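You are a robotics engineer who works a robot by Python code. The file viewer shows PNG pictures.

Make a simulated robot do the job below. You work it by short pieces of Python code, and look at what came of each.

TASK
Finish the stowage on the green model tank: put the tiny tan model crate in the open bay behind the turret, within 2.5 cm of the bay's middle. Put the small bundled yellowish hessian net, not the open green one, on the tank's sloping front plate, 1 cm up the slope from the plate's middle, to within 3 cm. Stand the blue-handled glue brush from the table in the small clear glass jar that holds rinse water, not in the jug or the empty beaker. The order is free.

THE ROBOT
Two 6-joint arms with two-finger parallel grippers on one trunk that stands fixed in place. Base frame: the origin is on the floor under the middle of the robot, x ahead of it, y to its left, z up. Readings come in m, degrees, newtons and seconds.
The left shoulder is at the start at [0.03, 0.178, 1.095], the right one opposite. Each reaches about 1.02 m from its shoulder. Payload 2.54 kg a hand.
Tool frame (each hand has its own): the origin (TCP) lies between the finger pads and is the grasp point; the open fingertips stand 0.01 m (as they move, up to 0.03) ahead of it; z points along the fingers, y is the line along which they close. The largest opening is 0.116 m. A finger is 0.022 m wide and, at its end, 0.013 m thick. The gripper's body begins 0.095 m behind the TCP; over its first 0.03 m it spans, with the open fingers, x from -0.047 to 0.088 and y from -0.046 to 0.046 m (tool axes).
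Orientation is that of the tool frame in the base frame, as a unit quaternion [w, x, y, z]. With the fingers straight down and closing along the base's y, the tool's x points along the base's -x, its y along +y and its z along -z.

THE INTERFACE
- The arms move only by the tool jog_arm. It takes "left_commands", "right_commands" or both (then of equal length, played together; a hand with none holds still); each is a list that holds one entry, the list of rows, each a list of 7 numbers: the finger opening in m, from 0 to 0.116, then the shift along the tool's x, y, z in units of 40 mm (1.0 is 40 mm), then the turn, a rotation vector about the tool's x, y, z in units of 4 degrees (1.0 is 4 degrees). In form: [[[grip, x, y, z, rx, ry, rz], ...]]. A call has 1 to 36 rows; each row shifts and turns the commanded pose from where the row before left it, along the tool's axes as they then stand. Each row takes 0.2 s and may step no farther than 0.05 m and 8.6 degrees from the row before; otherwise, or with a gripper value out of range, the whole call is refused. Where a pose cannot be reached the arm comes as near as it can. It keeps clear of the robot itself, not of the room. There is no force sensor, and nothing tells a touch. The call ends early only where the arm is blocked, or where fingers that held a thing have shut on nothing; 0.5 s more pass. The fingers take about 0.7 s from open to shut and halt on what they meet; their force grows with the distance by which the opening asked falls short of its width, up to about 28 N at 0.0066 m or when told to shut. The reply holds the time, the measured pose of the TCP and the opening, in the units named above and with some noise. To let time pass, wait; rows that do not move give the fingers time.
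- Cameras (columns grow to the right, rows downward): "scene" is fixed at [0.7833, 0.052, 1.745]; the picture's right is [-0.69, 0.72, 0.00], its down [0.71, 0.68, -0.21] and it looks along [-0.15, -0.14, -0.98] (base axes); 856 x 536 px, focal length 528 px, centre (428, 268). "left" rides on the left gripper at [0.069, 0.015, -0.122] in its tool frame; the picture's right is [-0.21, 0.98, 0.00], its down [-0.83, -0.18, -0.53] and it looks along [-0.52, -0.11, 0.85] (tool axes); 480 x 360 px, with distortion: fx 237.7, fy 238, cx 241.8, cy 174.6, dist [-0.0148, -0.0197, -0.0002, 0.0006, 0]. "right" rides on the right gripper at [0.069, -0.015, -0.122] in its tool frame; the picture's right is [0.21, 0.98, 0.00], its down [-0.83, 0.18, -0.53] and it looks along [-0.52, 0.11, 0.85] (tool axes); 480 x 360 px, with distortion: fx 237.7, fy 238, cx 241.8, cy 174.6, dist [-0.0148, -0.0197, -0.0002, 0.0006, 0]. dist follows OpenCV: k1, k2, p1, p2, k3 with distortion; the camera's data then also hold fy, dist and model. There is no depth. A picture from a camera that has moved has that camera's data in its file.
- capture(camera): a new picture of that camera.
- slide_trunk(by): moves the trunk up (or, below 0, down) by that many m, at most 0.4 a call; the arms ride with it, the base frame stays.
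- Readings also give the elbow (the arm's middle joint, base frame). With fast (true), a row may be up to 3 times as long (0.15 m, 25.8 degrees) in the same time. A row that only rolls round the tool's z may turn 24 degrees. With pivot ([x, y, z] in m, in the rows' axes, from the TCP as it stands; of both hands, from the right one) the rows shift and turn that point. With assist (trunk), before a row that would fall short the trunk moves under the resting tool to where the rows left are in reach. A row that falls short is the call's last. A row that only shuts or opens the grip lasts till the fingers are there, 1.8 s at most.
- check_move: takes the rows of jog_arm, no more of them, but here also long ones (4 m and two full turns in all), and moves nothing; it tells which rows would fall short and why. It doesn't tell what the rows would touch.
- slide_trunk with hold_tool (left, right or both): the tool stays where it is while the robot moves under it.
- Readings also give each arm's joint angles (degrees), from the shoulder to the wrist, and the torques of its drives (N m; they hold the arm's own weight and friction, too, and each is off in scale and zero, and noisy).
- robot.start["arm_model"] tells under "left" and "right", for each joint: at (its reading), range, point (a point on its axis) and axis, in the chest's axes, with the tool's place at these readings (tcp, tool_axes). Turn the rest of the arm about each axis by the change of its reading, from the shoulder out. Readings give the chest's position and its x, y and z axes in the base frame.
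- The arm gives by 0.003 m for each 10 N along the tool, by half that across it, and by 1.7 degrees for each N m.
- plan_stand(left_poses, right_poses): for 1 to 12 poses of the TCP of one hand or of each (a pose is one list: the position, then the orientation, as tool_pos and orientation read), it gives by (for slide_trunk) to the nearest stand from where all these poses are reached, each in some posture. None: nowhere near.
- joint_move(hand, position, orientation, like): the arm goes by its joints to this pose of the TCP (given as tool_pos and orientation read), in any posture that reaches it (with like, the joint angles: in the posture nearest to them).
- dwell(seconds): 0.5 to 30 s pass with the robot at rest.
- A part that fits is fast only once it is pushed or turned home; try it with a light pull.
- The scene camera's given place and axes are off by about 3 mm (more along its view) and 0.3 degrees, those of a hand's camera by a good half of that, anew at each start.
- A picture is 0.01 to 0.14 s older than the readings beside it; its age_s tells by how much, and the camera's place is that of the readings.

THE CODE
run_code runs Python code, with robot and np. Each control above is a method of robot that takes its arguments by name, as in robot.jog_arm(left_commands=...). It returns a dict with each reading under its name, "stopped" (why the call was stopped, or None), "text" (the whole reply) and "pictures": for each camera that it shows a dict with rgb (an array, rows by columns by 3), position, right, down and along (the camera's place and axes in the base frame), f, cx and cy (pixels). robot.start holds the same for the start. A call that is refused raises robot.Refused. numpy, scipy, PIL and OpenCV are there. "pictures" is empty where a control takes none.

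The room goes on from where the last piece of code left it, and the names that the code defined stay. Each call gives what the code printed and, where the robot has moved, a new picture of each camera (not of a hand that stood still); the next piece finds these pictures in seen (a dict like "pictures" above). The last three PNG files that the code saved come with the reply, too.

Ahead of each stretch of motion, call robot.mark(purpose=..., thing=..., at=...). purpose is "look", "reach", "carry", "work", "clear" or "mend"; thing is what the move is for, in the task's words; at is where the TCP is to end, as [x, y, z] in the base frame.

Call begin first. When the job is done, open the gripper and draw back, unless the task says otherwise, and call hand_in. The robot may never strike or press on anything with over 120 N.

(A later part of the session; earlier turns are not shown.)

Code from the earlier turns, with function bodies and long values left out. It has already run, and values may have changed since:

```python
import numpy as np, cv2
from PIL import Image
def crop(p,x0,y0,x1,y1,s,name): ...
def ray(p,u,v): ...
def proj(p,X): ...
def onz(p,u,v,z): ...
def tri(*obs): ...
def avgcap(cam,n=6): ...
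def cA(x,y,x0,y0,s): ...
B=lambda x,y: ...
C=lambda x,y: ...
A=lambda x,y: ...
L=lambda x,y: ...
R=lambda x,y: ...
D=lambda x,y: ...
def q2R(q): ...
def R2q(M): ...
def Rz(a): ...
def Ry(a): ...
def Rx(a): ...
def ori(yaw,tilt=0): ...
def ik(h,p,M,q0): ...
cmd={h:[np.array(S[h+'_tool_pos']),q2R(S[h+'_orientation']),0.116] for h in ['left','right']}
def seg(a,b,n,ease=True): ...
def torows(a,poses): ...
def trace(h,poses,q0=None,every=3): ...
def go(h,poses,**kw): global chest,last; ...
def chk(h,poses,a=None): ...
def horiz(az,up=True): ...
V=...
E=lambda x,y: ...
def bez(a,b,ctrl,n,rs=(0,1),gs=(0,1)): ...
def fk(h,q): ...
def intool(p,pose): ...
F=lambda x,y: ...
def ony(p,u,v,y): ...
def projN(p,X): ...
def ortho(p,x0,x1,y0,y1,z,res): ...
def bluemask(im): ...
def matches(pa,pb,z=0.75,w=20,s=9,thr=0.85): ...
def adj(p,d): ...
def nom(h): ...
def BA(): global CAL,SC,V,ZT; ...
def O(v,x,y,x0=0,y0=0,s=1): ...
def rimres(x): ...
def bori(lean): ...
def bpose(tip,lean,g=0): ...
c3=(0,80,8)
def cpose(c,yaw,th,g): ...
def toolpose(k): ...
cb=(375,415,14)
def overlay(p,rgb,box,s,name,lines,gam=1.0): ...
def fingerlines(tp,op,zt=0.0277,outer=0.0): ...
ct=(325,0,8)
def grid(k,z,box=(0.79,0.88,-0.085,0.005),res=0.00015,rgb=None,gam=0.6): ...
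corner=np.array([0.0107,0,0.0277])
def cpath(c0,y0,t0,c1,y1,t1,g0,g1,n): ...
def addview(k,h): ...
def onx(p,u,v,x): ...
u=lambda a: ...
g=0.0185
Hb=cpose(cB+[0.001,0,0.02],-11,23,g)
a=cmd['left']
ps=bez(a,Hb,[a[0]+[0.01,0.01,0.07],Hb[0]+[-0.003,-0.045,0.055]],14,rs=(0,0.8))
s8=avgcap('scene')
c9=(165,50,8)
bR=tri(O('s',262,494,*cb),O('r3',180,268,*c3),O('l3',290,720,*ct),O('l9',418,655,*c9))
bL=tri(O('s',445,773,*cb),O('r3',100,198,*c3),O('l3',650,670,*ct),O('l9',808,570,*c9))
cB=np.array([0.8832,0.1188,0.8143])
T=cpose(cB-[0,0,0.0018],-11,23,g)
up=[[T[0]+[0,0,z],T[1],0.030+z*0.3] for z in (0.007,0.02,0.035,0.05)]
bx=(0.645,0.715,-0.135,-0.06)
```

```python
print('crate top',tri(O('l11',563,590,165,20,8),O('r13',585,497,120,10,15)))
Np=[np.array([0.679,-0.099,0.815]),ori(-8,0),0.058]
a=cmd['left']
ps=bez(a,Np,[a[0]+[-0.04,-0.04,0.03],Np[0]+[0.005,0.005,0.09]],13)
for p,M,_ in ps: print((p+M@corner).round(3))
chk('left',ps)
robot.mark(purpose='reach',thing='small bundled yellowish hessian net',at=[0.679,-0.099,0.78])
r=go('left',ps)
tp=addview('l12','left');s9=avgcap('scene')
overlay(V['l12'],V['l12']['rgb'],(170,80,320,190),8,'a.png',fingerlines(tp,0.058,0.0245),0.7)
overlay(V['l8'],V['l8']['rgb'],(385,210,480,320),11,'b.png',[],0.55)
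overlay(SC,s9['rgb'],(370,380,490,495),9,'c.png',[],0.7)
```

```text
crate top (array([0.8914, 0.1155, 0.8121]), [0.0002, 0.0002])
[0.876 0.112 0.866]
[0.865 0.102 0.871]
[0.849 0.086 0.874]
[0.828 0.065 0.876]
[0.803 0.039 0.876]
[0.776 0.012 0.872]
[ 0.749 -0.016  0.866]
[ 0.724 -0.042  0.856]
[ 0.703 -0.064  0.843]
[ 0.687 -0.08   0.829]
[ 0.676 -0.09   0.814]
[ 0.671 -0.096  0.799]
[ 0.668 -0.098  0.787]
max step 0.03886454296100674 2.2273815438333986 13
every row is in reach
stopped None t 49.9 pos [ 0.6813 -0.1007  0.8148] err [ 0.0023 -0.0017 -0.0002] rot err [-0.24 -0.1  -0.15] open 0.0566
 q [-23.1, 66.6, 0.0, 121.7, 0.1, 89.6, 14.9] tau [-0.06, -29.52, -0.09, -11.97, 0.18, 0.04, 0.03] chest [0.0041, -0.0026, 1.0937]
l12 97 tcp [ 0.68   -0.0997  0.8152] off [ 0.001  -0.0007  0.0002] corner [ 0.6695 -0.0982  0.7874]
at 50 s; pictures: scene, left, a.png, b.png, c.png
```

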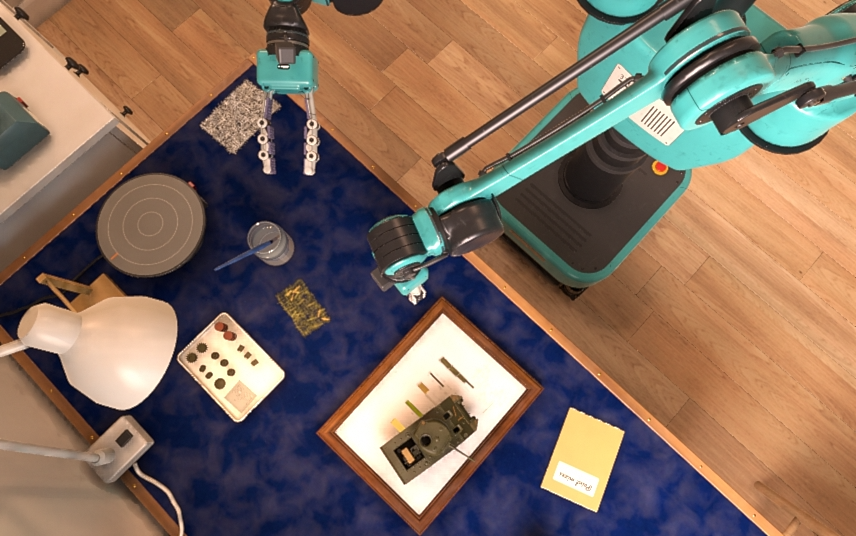

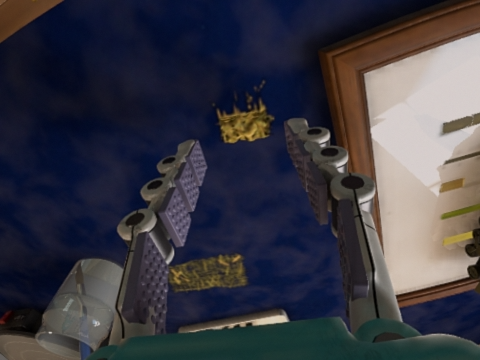

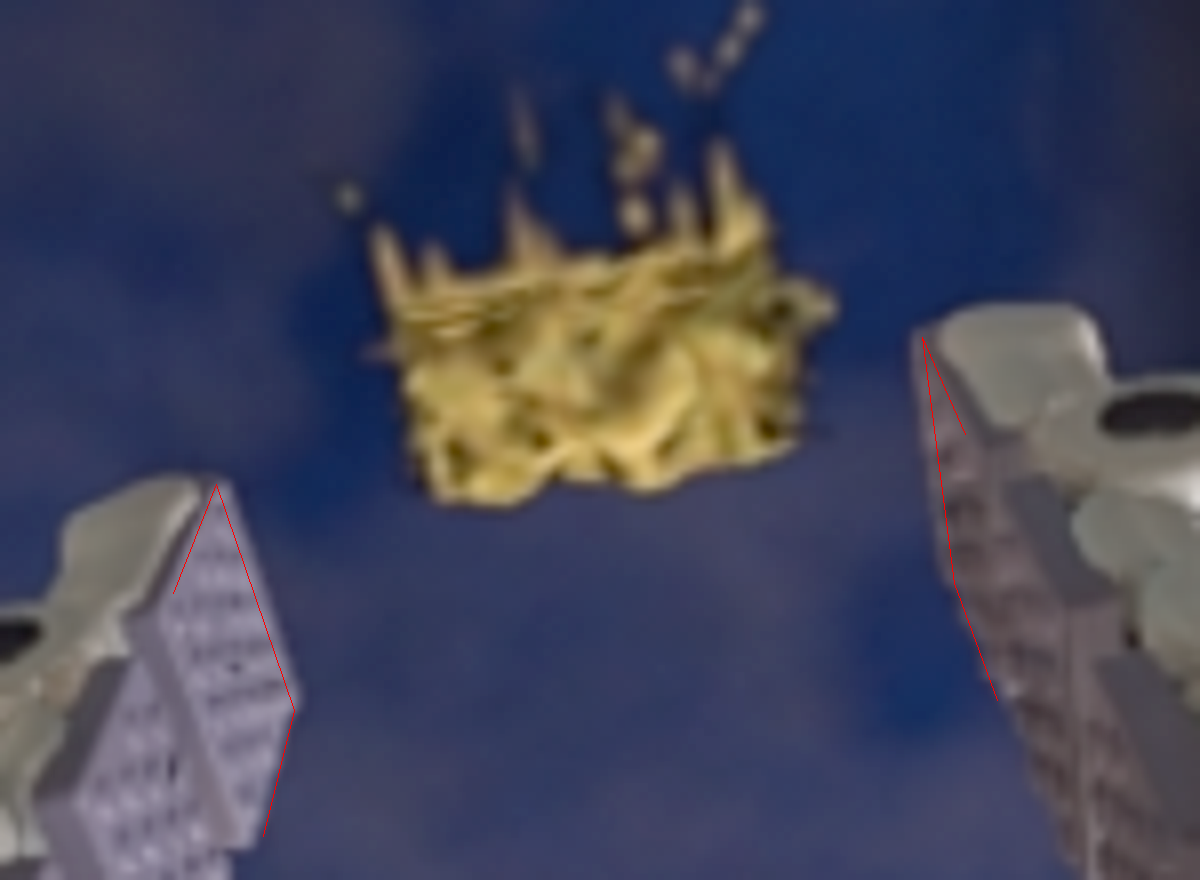

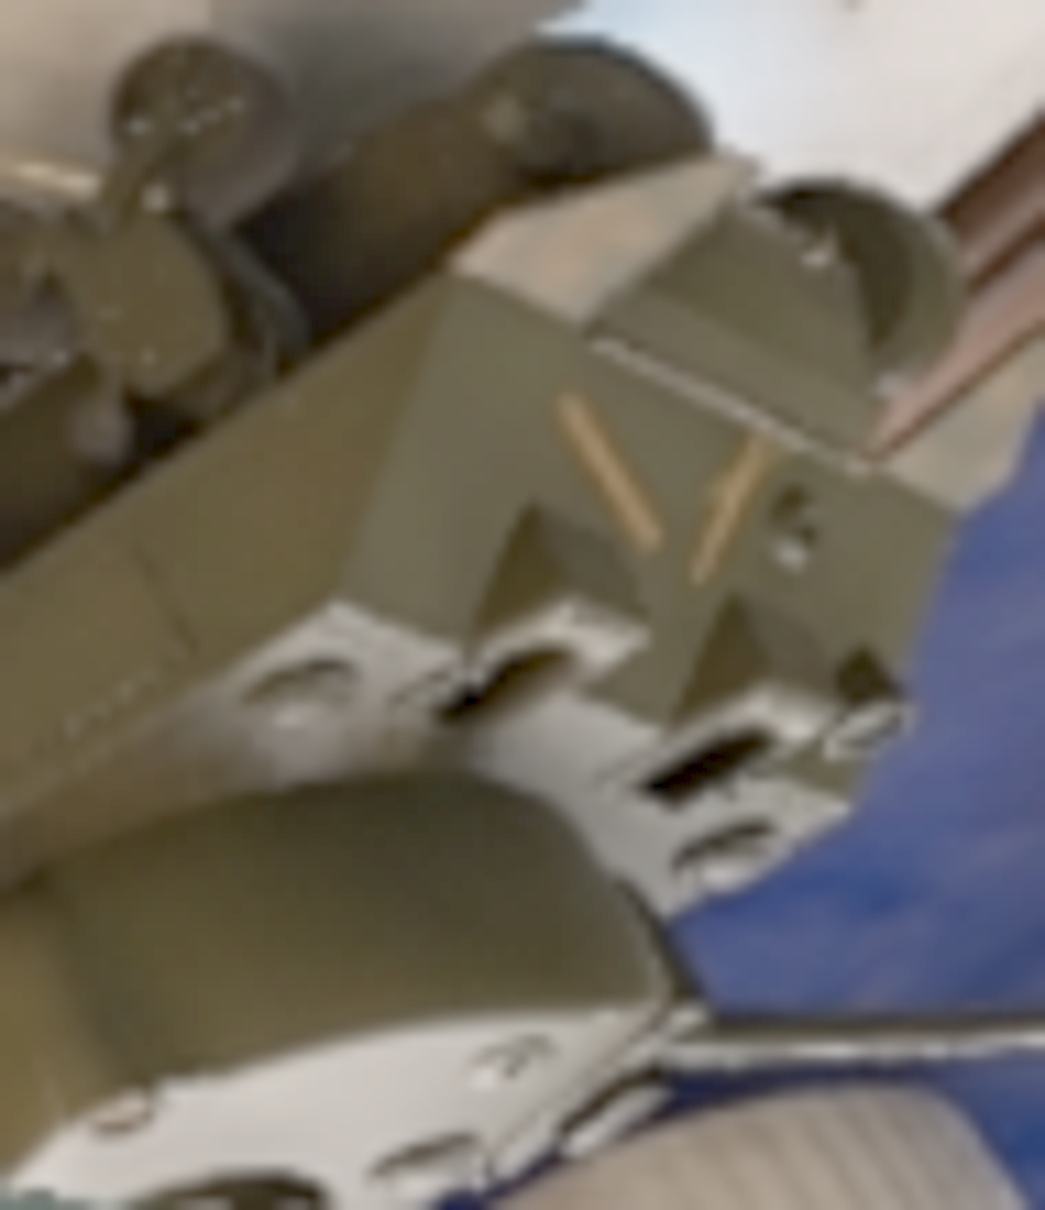

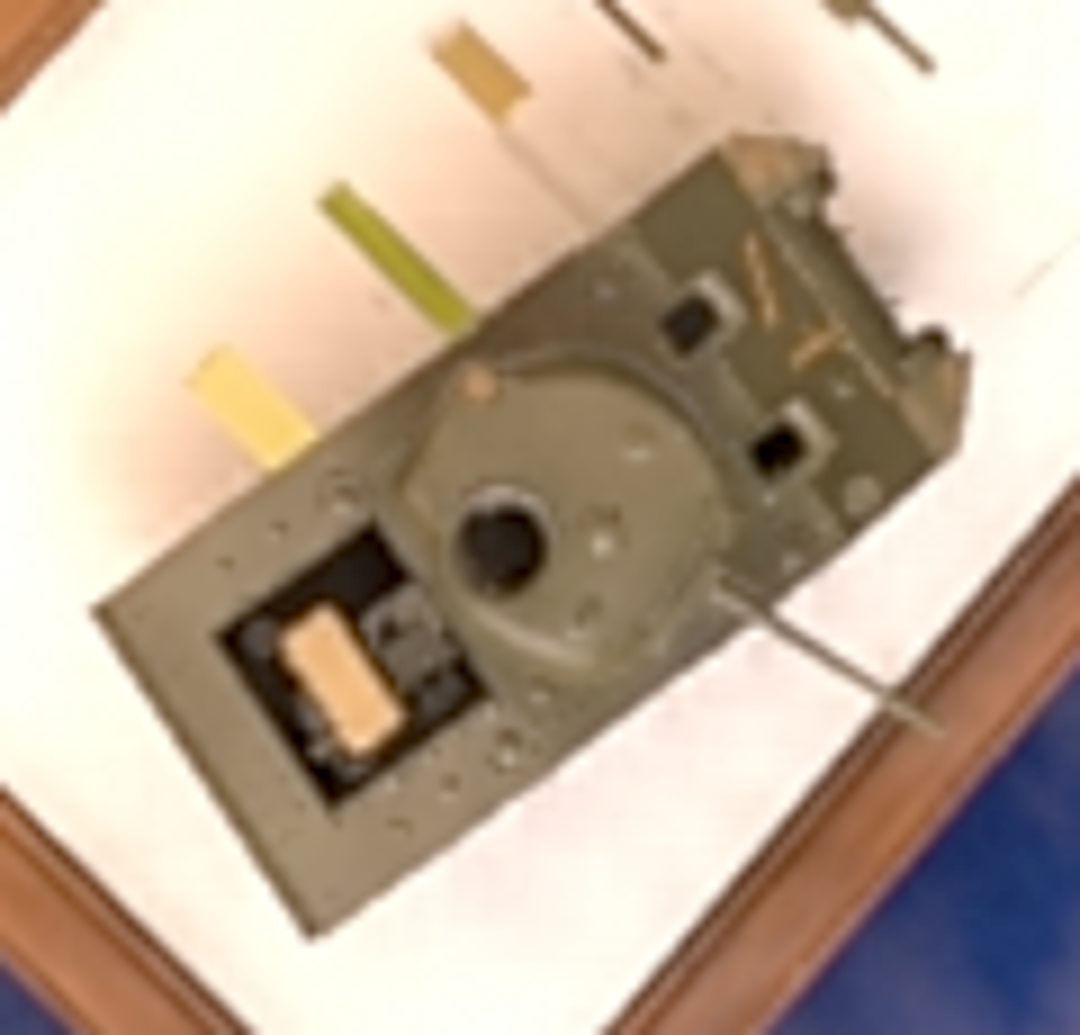

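```python
n8=(160,0,9);n12=(170,80,8)
for a_,b_,c_ in [((400,112),(455,458),(320,102)),((520,178),(540,438),(467,183)),((793,410),(768,428),(805,467)),((690,170),(625,380),(675,185)),((630,272),(610,440),(610,310)),((935,335),(828,305),(980,370)),((860,270),(685,375),(880,315))]:
    print(tri(O('l8',*a_,*n8),O('l12',*b_,*n12),O('l7',*c_,*n8)))
t8=(385,210,11);ts=(370,380,9)
TO=np.array([0.7784,0.1367,0]);TR=Rz(-11)
def tk(X): return (TR.T@(np.array(X)-TO)).round(4)
for nm,a_,b_ in [('lowR',(450,270),(718,148)),('upR',(335,600),(623,226)),('lowL',(955,515),(942,460)),('upL',(850,800),(852,537)),('hoodR1',(570,597),(712,268)),('hoodR2',(650,632),(742,315)),('hoodL1',(770,683),(802,398)),('hoodL2',(838,710),(833,440)),('ant',(865,728),(861,496)),('bump',(790,552),(843,388)),('fenderR tip',(745,160),(825,148)),('tool1',(568,400),(750,235)),('tool1b',(655,545),(772,325)),('tool2b',(697,582),(795,362))]:
    t=tri(O('l8',*a_,*t8),O('s',*b_,*ts));print(nm,t,tk(t[0]))
print('turret front',[tk(onz(*O('s',*p,*ts),0.825)) for p in [(600,360),(690,410),(728,500)]])
bx=(0.645,0.715,-0.135,-0.06)
Image.fromarray(np.vstack([np.hstack([grid(k,z,bx) for k in ('l12','l8','r13')]) for z in (ZT+0.001,0.761)])).save('c.png')
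```

```text
(array([ 0.6801, -0.1132,  0.7637]), [0.0002, 0.0003, 0.0001])
(array([ 0.6815, -0.1052,  0.7627]), [0.0001, 0.0001, 0.0])
(array([ 0.6891, -0.084 ,  0.7609]), [0.0001, 0.0005, 0.0003])
(array([ 0.6778, -0.0949,  0.7655]), [0.0002, 0.0004, 0.0004])
(array([ 0.6843, -0.0974,  0.7636]), [0.0006, 0.0017, 0.0011])
(array([ 0.6823, -0.0752,  0.7526]), [0.0002, 0.0003, 0.0003])
(array([ 0.6785, -0.0854,  0.7733]), [0.0021, 0.0045, 0.0024])
lowR (array([0.7718, 0.1011, 0.7975]), [0.0003, 0.0003]) [ 0.0003 -0.0362  0.7975]
upR (array([0.7942, 0.0975, 0.8127]), [0.0006, 0.0006]) [ 0.023  -0.0355  0.8127]
lowL (array([0.7848, 0.1719, 0.7985]), [0.0004, 0.0004]) [-0.0004  0.0358  0.7985]
upL (array([0.8062, 0.1673, 0.8136]), [0.0002, 0.0002]) [0.0215 0.0353 0.8136]
hoodR1 (array([0.7882, 0.115 , 0.8136]), [0.0006, 0.0006]) [ 0.0138 -0.0194  0.8136]
hoodR2 (array([0.7904, 0.1251, 0.8139]), [0.0009, 0.0009]) [ 0.014  -0.0091  0.8139]
hoodL1 (array([0.794 , 0.1435, 0.8133]), [0.0005, 0.0005]) [0.014  0.0097 0.8133]
hoodL2 (array([0.7955, 0.153 , 0.8137]), [0.0005, 0.0005]) [0.0137 0.0193 0.8137]
ant (array([0.7996, 0.1638, 0.8112]), [0.0002, 0.0002]) [0.0156 0.0306 0.8112]
bump (array([0.7878, 0.1487, 0.804 ]), [0.0, 0.0]) [0.0069 0.0136 0.804 ]
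fenderR tip (array([0.7567, 0.1166, 0.7963]), [0.0005, 0.0005]) [-0.0175 -0.0239  0.7963]
tool1 (array([0.7791, 0.1167, 0.8013]), [0.0001, 0.0001]) [ 0.0045 -0.0195  0.8013]
tool1b (array([0.7882, 0.1309, 0.8062]), [0.0004, 0.0004]) [ 0.0107 -0.0038  0.8062]
tool2b (array([0.7906, 0.1385, 0.8066]), [0.0001, 0.0001]) [0.0116 0.0041 0.8066]
turret front [array([ 0.0413, -0.0191,  0.825 ]), array([ 0.0328, -0.002 ,  0.825 ]), array([0.0365, 0.0151, 0.825 ])]
at 50 s; pictures: c.png
```

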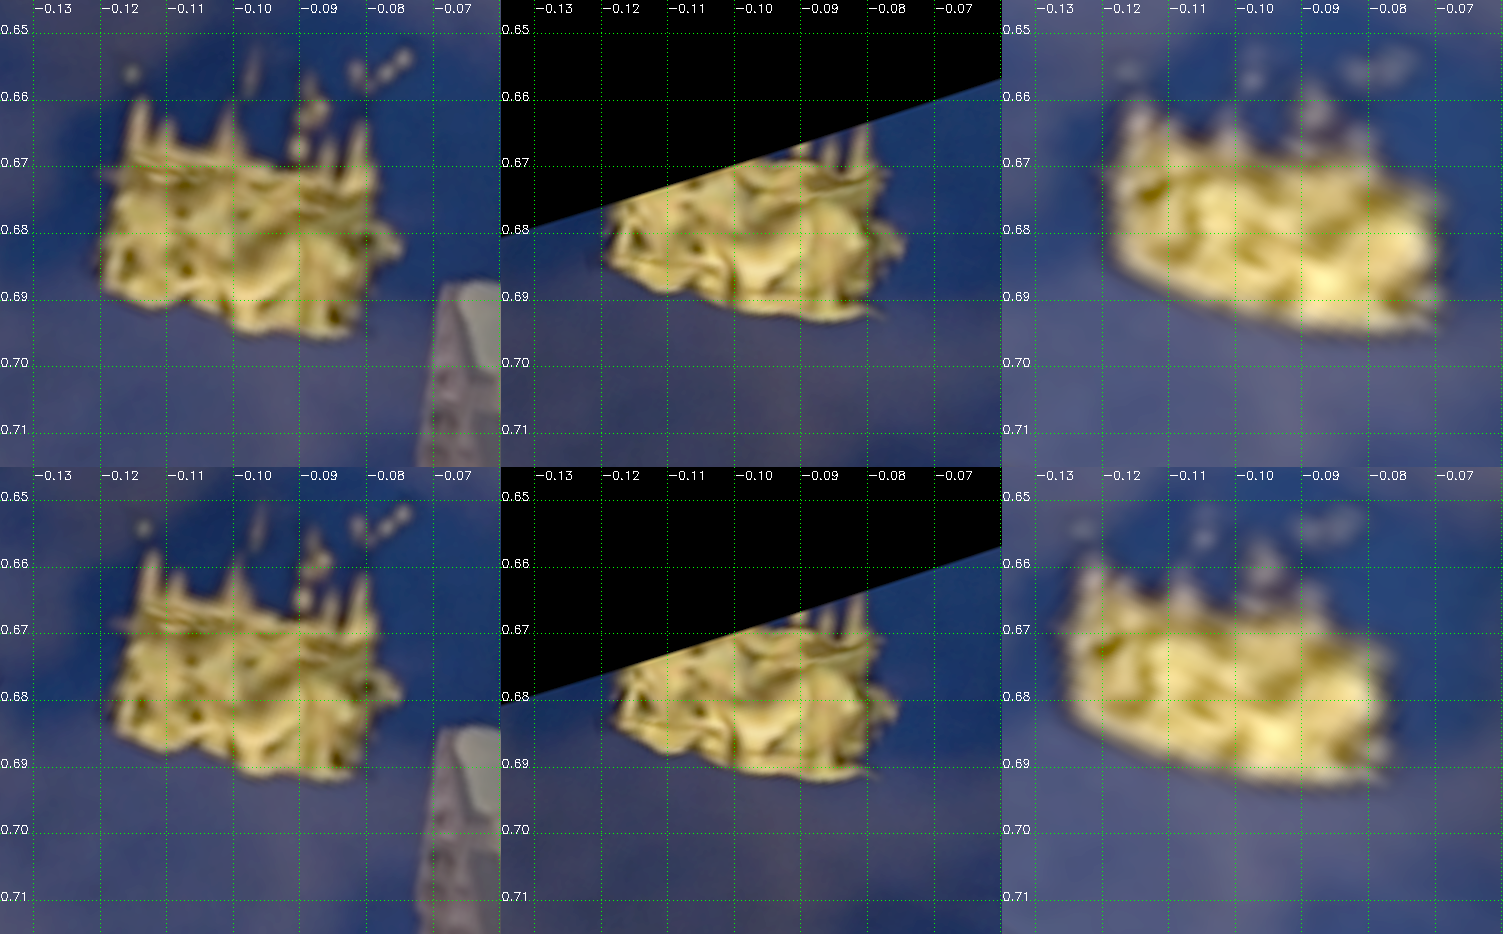

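```python
T=[np.array([0.678,-0.0978,ZT+0.0297]),ori(-7,0),0.058]
ps=seg(cmd['left'],T,5)+[T,[T[0],T[1],0.028]]
r=go('left',ps)
tp=addview('l13','left');addview('r14','right');tpN=tp
overlay(V['l13'],V['l13']['rgb'],(180,80,310,190),9,'a.png',fingerlines(tp,r['left_opening'],0.027),0.7)
overlay(V['r14'],V['r14']['rgb'],(85,125,150,190),15,'b.png',[],0.7)
```

```text
stopped None t 56.3 pos [ 0.6796 -0.0989  0.7817] err [ 0.0016 -0.0011  0.0003] rot err [0.12 0.11 0.35] open 0.0286
 q [-23.0, 70.0, 0.0, 124.4, 0.1, 89.8, 16.3] tau [-0.39, -29.94, 0.05, -11.17, 0.06, 0.01, 0.1] chest [0.0041, -0.0027, 1.0936]
l13 42 tcp [ 0.6788 -0.098   0.7821] off [ 0.0008 -0.0002  0.0007] corner [ 0.6681 -0.0967  0.7544]
r14 165 tcp [ 0.6803 -0.3378  0.9815] off [0.0003 0.0022 0.0015] corner [ 0.7023 -0.3179  0.9821]
at 56 s; pictures: scene, left, a.png, b.png
```

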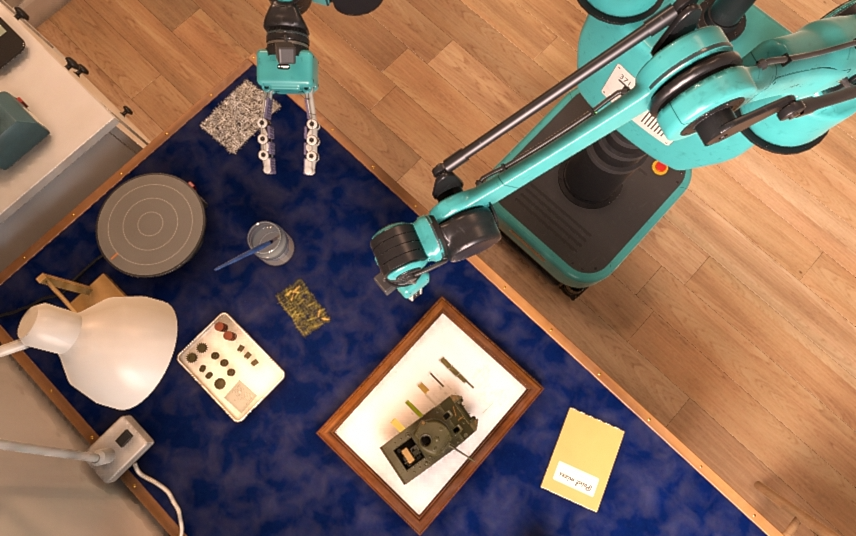

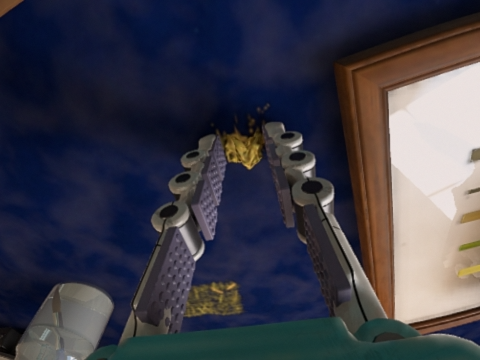

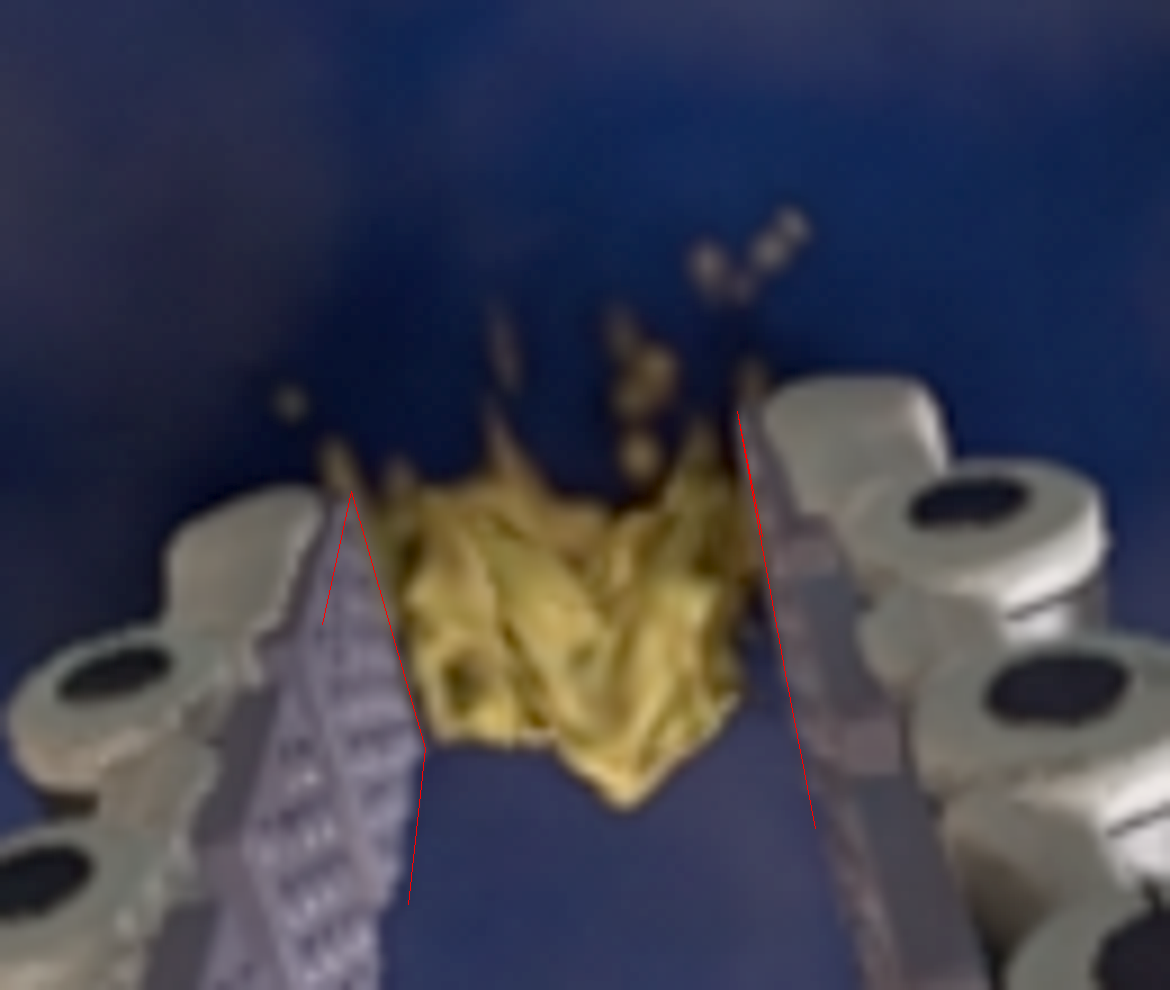

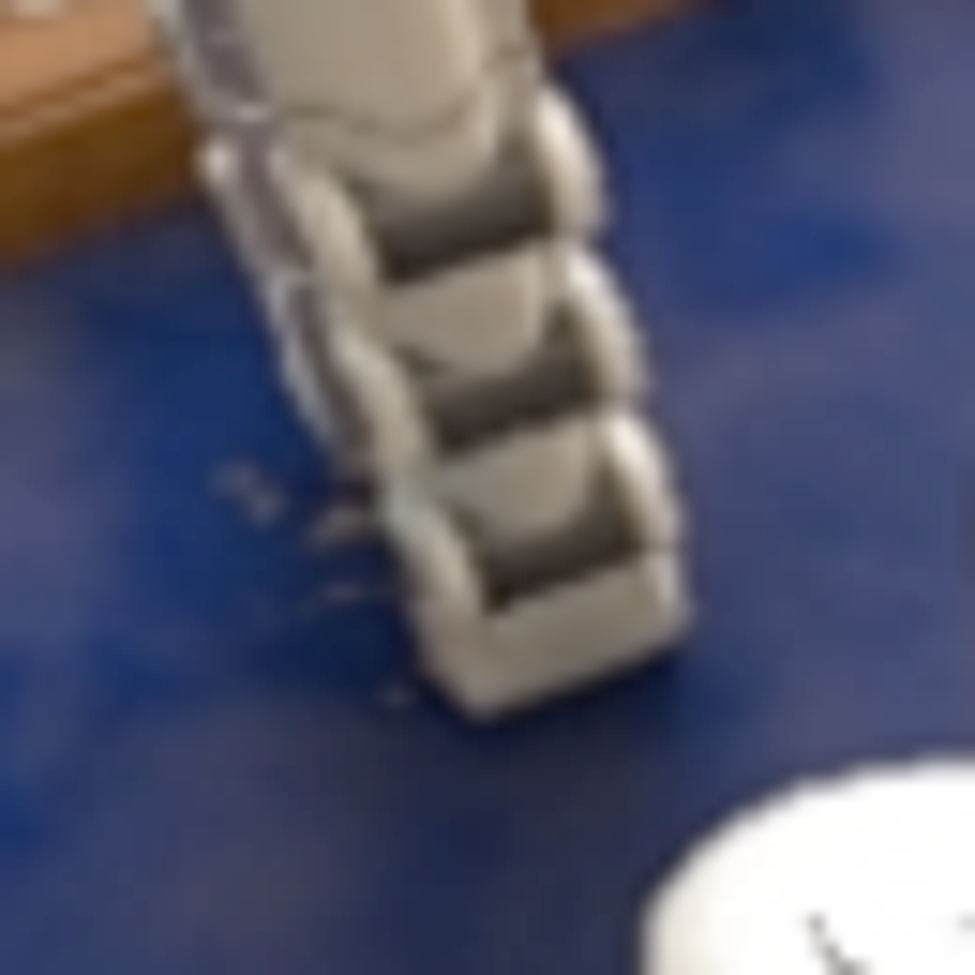

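```python
a=cmd['left']
r=go('left',[[a[0],a[1],0.012]])
tp=addview('l14','left')
overlay(V['l14'],V['l14']['rgb'],(180,80,310,190),9,'a.png',[],0.7)
```

```text
stopped None t 61.5 pos [ 0.6793 -0.0985  0.7821] err [ 0.0013 -0.0007  0.0007] rot err [0.13 0.22 0.35] open 0.0091
 q [-23.0, 70.0, 0.0, 124.4, 0.0, 90.0, 16.3] tau [-0.52, -29.88, 0.12, -11.34, 0.09, -0.06, 0.07] chest [0.0041, -0.0027, 1.0936]
l14 41 tcp [ 0.6779 -0.0977  0.7827] off [-0.0001  0.0001  0.0013] corner [ 0.6672 -0.0964  0.755 ]
at 62 s; pictures: scene, left, a.png
```

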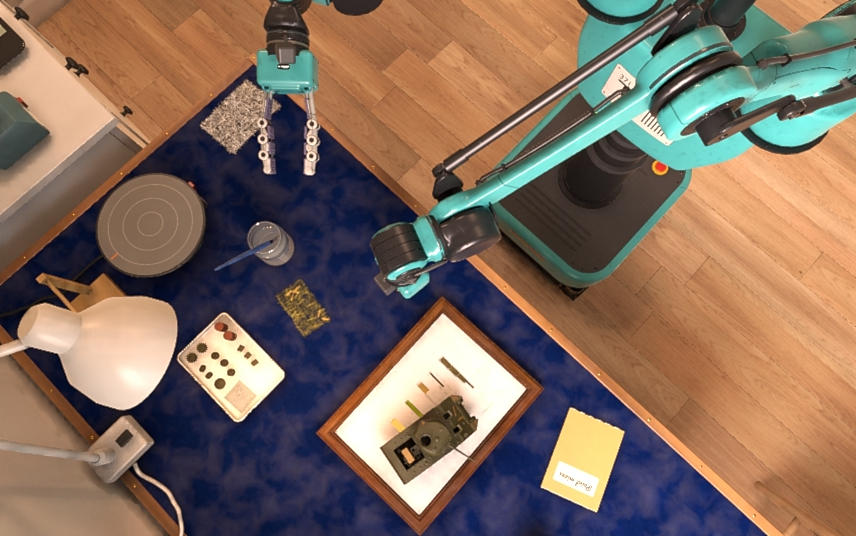

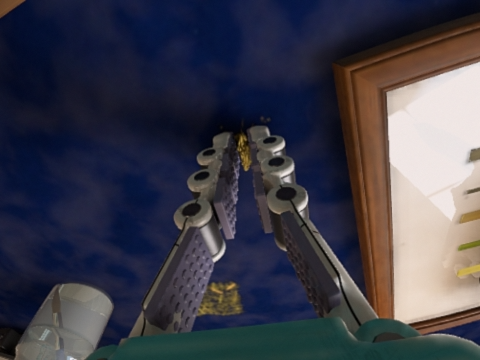

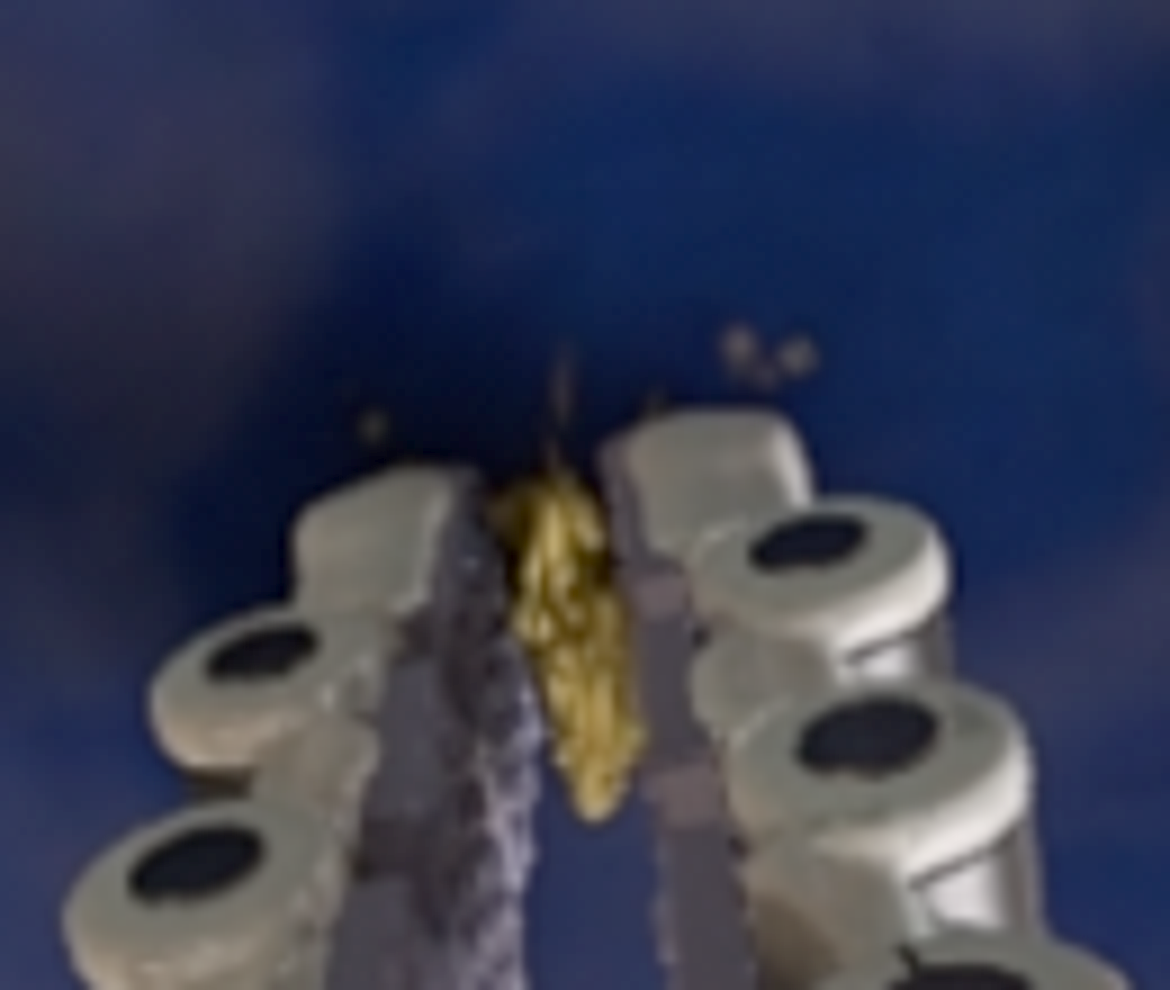

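```python
a=cmd['left']
r=go('left',[[a[0],a[1],0.0]])
robot.mark(purpose='carry',thing='small bundled yellowish hessian net',at=[0.786,0.135,0.84])
r=go('left',[[a[0]+[0,0,z],a[1],0.0] for z in (0.004,0.012,0.024,0.035)])
tp=addview('l15','left');addview('r15','right')
overlay(V['l15'],V['l15']['rgb'],(180,80,310,190),9,'a.png',[],0.7)
overlay(V['r15'],V['r15']['rgb'],(70,110,150,190),13,'b.png',[],0.7)
```

```text
stopped None t 62.7 pos [ 0.6797 -0.0987  0.7819] err [ 0.0017 -0.0009  0.0005] rot err [0.   0.   0.35] open 0.003
 q [-23.0, 69.9, 0.0, 124.5, 0.1, 89.7, 16.3] tau [0.07, -30.13, 0.12, -11.11, 0.17, -0.11, 0.01] chest [0.0041, -0.0027, 1.0937]
stopped None t 63.9 pos [ 0.6784 -0.0969  0.8171] err [0.0004 0.0009 0.0007] rot err [-0.24 -0.1   0.23] open 0.003
 q [-22.9, 65.9, 0.0, 122.3, 0.2, 89.6, 16.2] tau [-0.02, -29.98, 0.2, -11.64, 0.06, -0.02, 0.04] chest [0.004, -0.0026, 1.0937]
l15 79 tcp [ 0.6773 -0.0966  0.8159] off [-0.0007  0.0012 -0.0005] corner [ 0.6667 -0.0955  0.7881]
r15 167 tcp [ 0.6801 -0.3379  0.9815] off [0.0001 0.0021 0.0015] corner [ 0.7021 -0.318   0.9821]
at 64 s; pictures: scene, left, a.png, b.png
```

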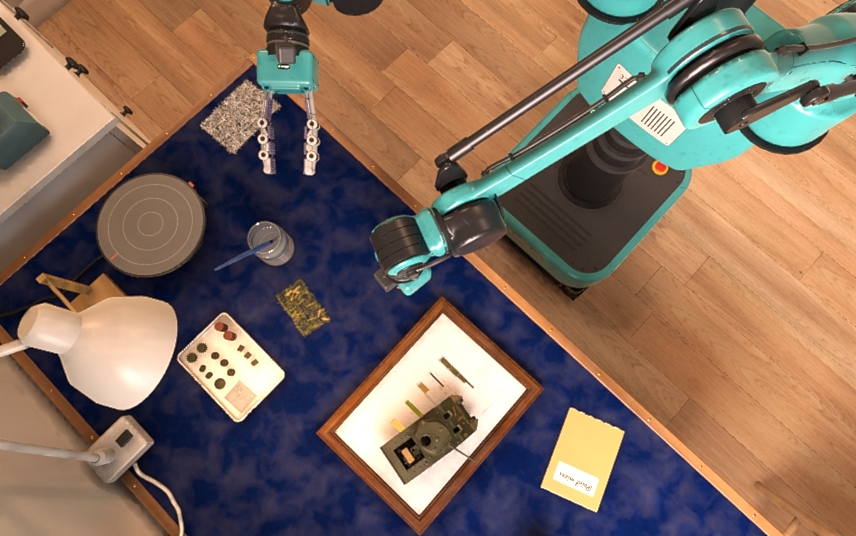

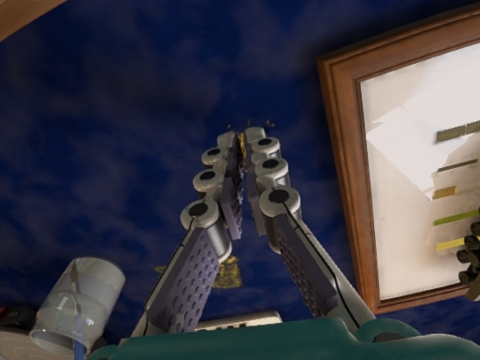

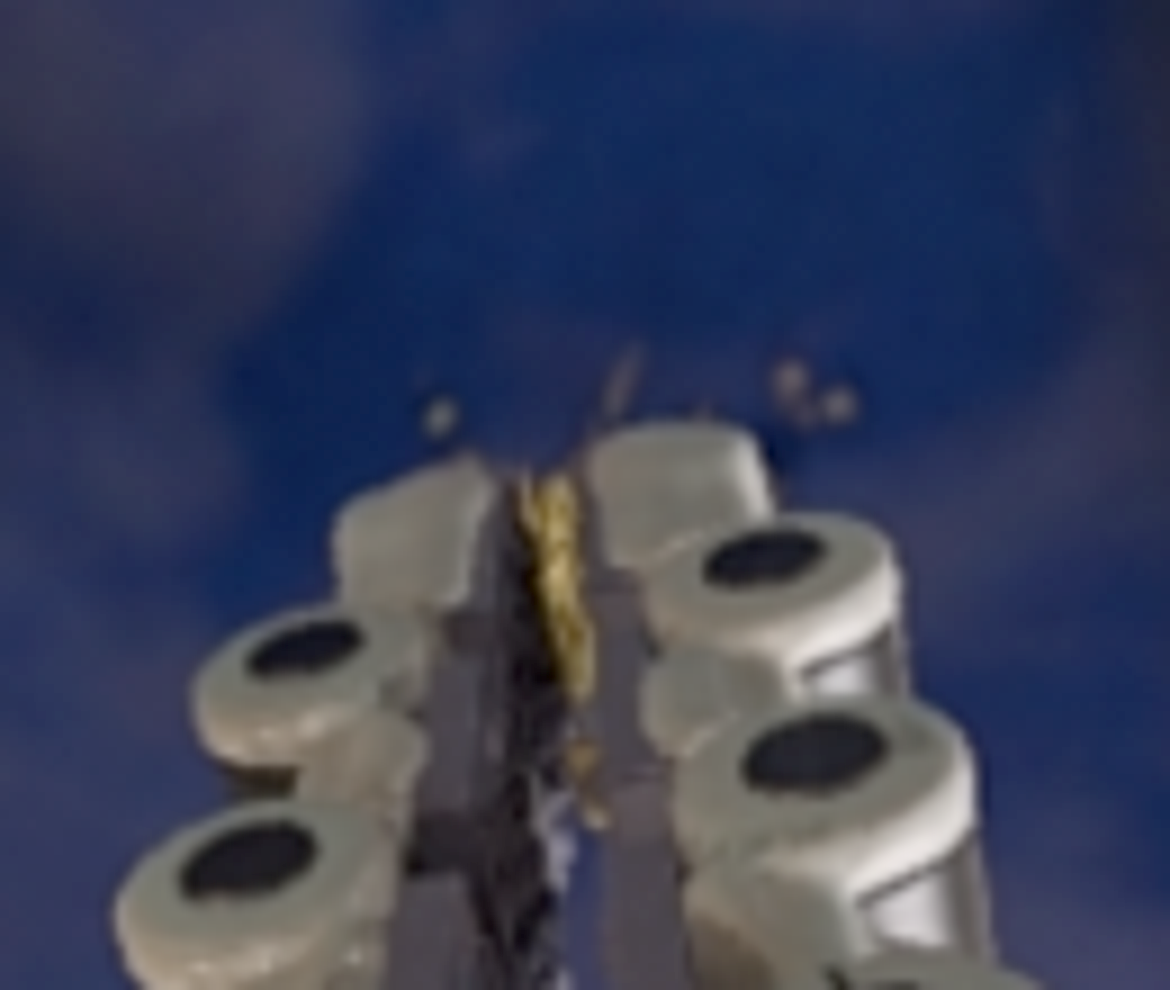

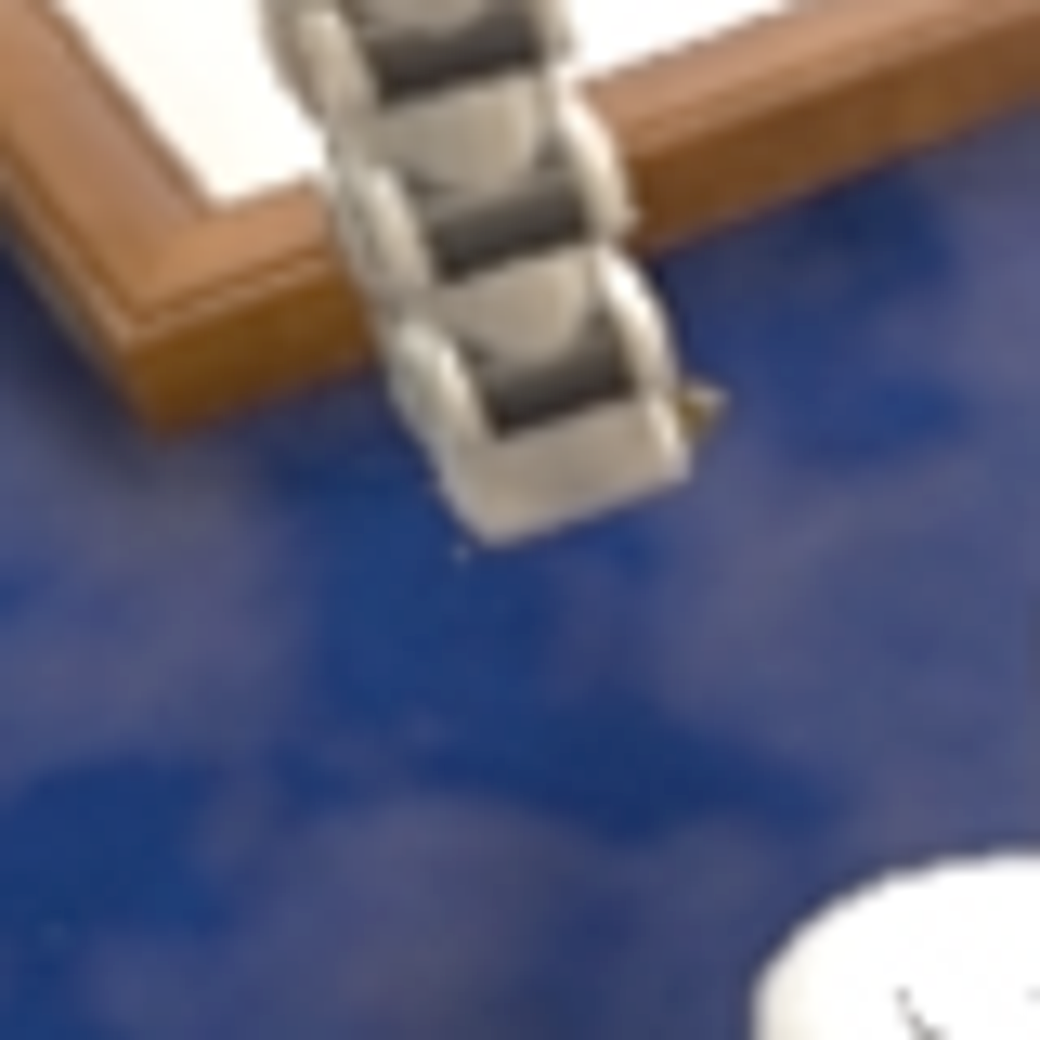

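```python
tipc=np.array([0,0,0.0277])
def npose(s,z,th,g,lat=0): M=ori(-11,th);return [TO+TR@np.array([s,lat,z])-M@tipc,M,g]
Hn=npose(0.012,0.842,29,0)
a=cmd['left']
ps=bez(a,Hn,[a[0]+[0.005,0.02,0.06],Hn[0]+[-0.025,-0.04,0.035]],13,rs=(0,0.9))
for p,M,_ in ps: print((p+M@corner).round(3))
chk('left',ps+[npose(0.019,0.8195,29,0)])
robot.mark(purpose='carry',thing='small bundled yellowish hessian net',at=list(map(float,npose(0.019,0.8195,29,0)[0])))
r=go('left',ps)
tp=addview('l16','left');addview('r16','right');print(tk(tp[0]+tp[1]@tipc))
tl=lambda pts:[TO+TR@np.array(p) for p in pts]
plate=[tl([(0,-.036,.798),(0,.036,.798),(.0225,.036,.813),(.0225,-.036,.813),(0,-.036,.798)]),tl([(.0138,-.0194,.8137),(.0138,-.0093,.8137)]),tl([(.0138,.0194,.8137),(.0138,.0093,.8137)])]
overlay(V['l16'],V['l16']['rgb'],(160,50,320,190),8,'a.png',plate,0.6)
overlay(V['r16'],V['r16']['rgb'],(75,10,165,80),13,'b.png',plate,0.7)
```

```text
[ 0.669 -0.093  0.797]
[ 0.673 -0.085  0.806]
[ 0.679 -0.072  0.817]
[ 0.687 -0.053  0.827]
[ 0.698 -0.03   0.837]
[ 0.711 -0.002  0.844]
[0.724 0.027 0.85 ]
[0.738 0.056 0.852]
[0.751 0.081 0.852]
[0.762 0.103 0.85 ]
[0.771 0.119 0.846]
[0.777 0.13  0.841]
[0.781 0.136 0.837]
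max step 0.032267589515402095 3.1232975071132043 14
every row is in reach
stopped None t 67.0 pos [0.7764 0.1365 0.8683] err [-0.0006 -0.0005  0.0021] rot err [-0.03 -0.1   0.08] open 0.003
 q [-1.7, 53.6, 0.0, 132.3, 5.1, 61.0, -10.6] tau [-0.15, -26.77, 0.33, -11.32, 0.14, -1.12, 0.05] chest [0.0046, -0.0024, 1.0935]
l16 64 tcp [0.7771 0.1355 0.8679] off [ 0.0001 -0.0015  0.0016] corner [0.7812 0.1348 0.8385]
r16 170 tcp [ 0.6803 -0.3377  0.9814] off [0.0003 0.0023 0.0014] corner [ 0.7023 -0.3178  0.982 ]
[ 0.0125 -0.0013  0.8437]
at 67 s; pictures: scene, left, a.png, b.png
```

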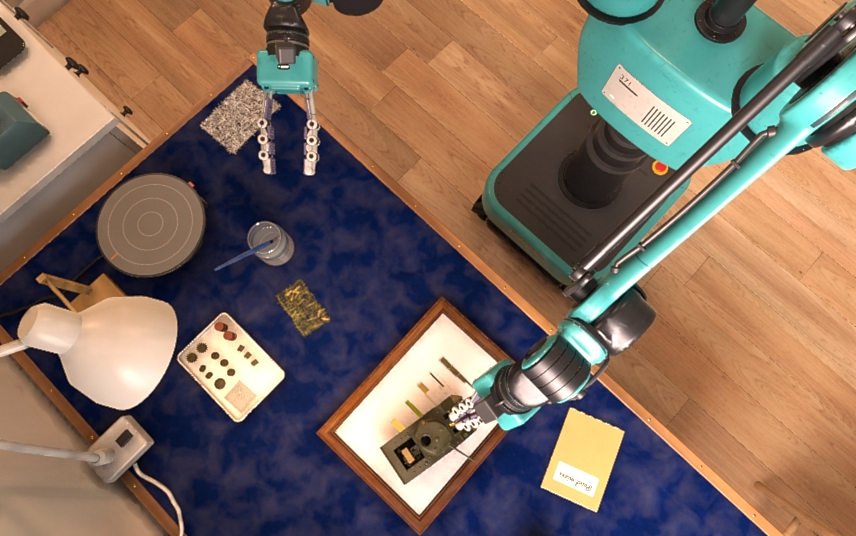

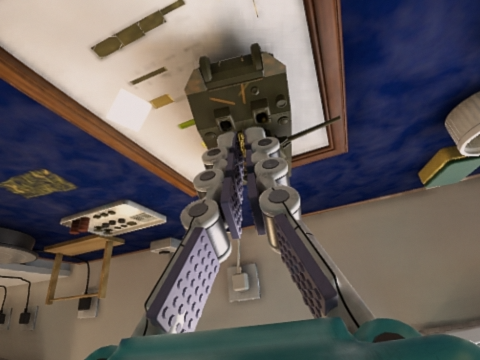

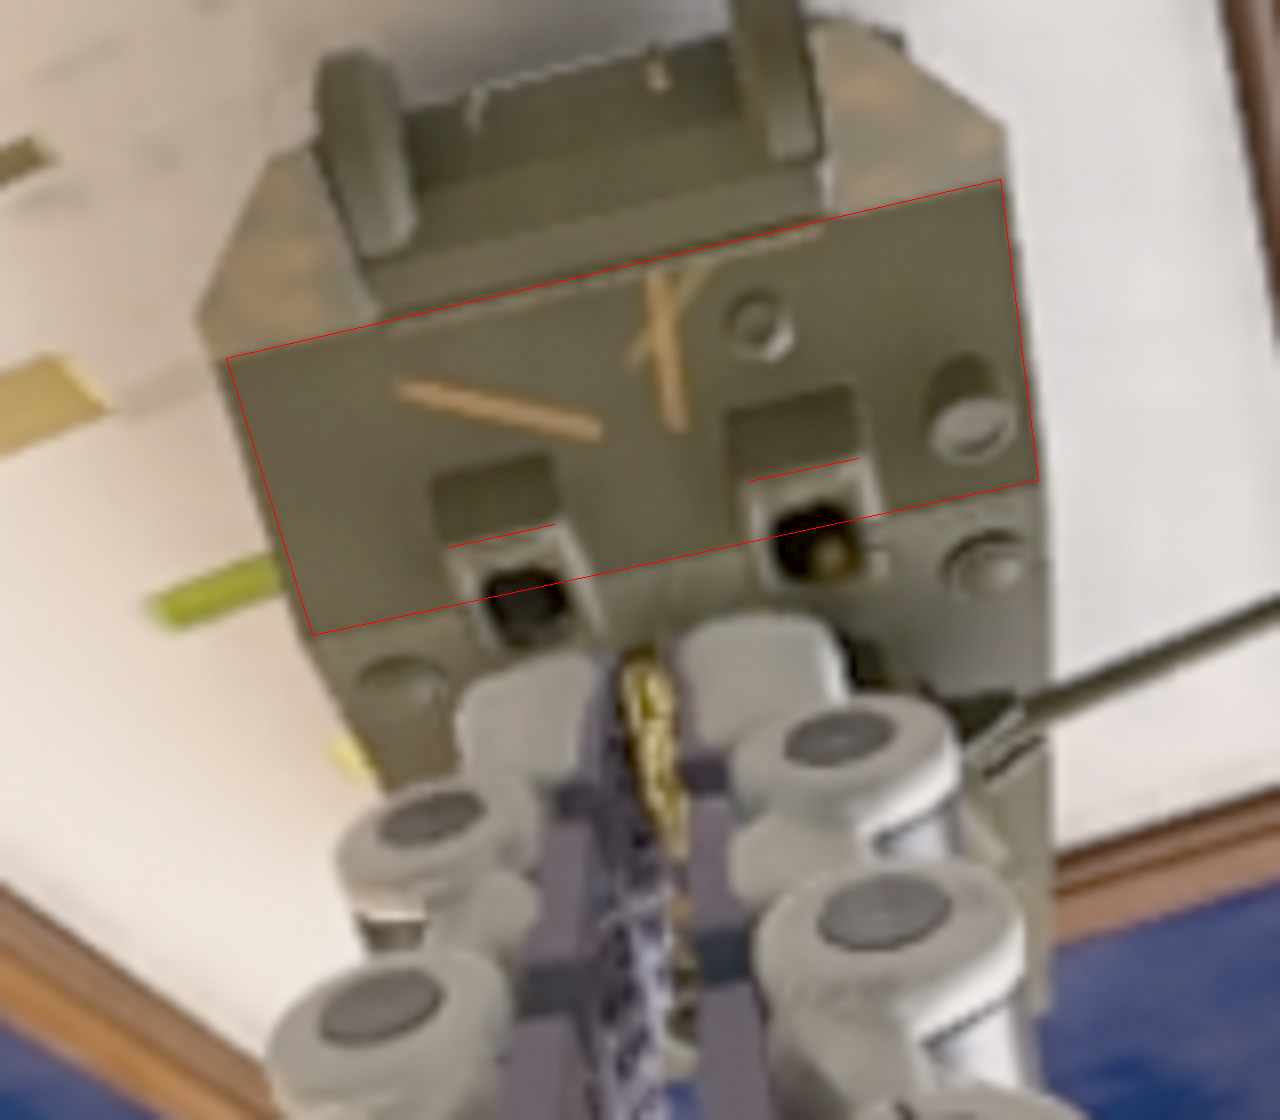

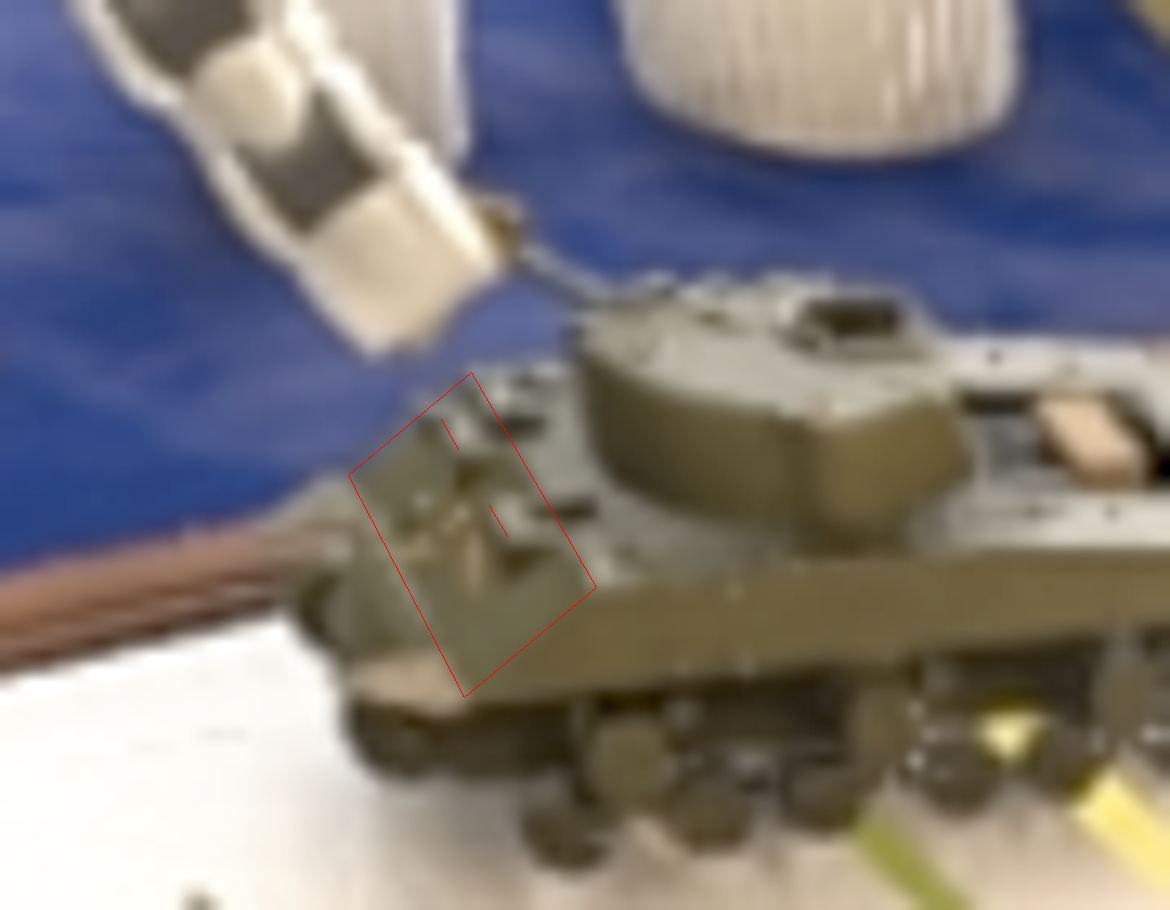

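```python
T=npose(0.0188,0.8188,29,0,0.001)
ps=bez(cmd['left'],T,[T[0]+[-0.002,0,0.012]],6)
r=go('left',ps)
robot.mark(purpose='clear',thing='small bundled yellowish hessian net',at=list(map(float,T[0])))
r=go('left',[[T[0],T[1],g_] for g_ in (0.008,0.013,0.017,0.021,0.025,0.029)])
tp=addview('l17','left');addview('r17','right');print(tk(tp[0]+tp[1]@tipc));s10=avgcap('scene',3)
overlay(V['l17'],V['l17']['rgb'],(160,60,320,200),8,'a.png',plate,0.6)
overlay(V['r17'],V['r17']['rgb'],(75,10,165,80),13,'b.png',plate,0.7)
overlay(SC,s10['rgb'],(410,380,490,450),14,'c.png',plate,0.7)
```

```text
stopped None t 68.7 pos [0.7841 0.1365 0.8443] err [ 0.0002 -0.0002  0.0013] rot err [ 0.08 -0.11  0.11] open 0.003
 q [-1.7, 57.1, 0.0, 133.6, 5.0, 61.0, -10.6] tau [-0.5, -27.46, 0.24, -11.08, 0.2, -0.98, 0.03] chest [0.0047, -0.0025, 1.0935]
stopped None t 70.9 pos [0.7837 0.1361 0.844 ] err [-0.0002 -0.0006  0.001 ] rot err [ 0.08 -0.11  0.11] open 0.0287
 q [-1.7, 57.2, 0.0, 133.6, 4.9, 61.1, -10.5] tau [0.16, -27.4, 0.1, -10.97, 0.32, -1.15, 0.01] chest [0.0046, -0.0025, 1.0935]
l17 48 tcp [0.7833 0.1363 0.8451] off [-0.0005 -0.0004  0.002 ] corner [0.7874 0.1356 0.8157]
r17 169 tcp [ 0.6802 -0.3379  0.9815] off [0.0002 0.0021 0.0015] corner [ 0.7022 -0.318   0.982 ]
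[0.0184 0.0006 0.8209]
at 71 s; pictures: scene, left, a.png, b.png, c.png
```

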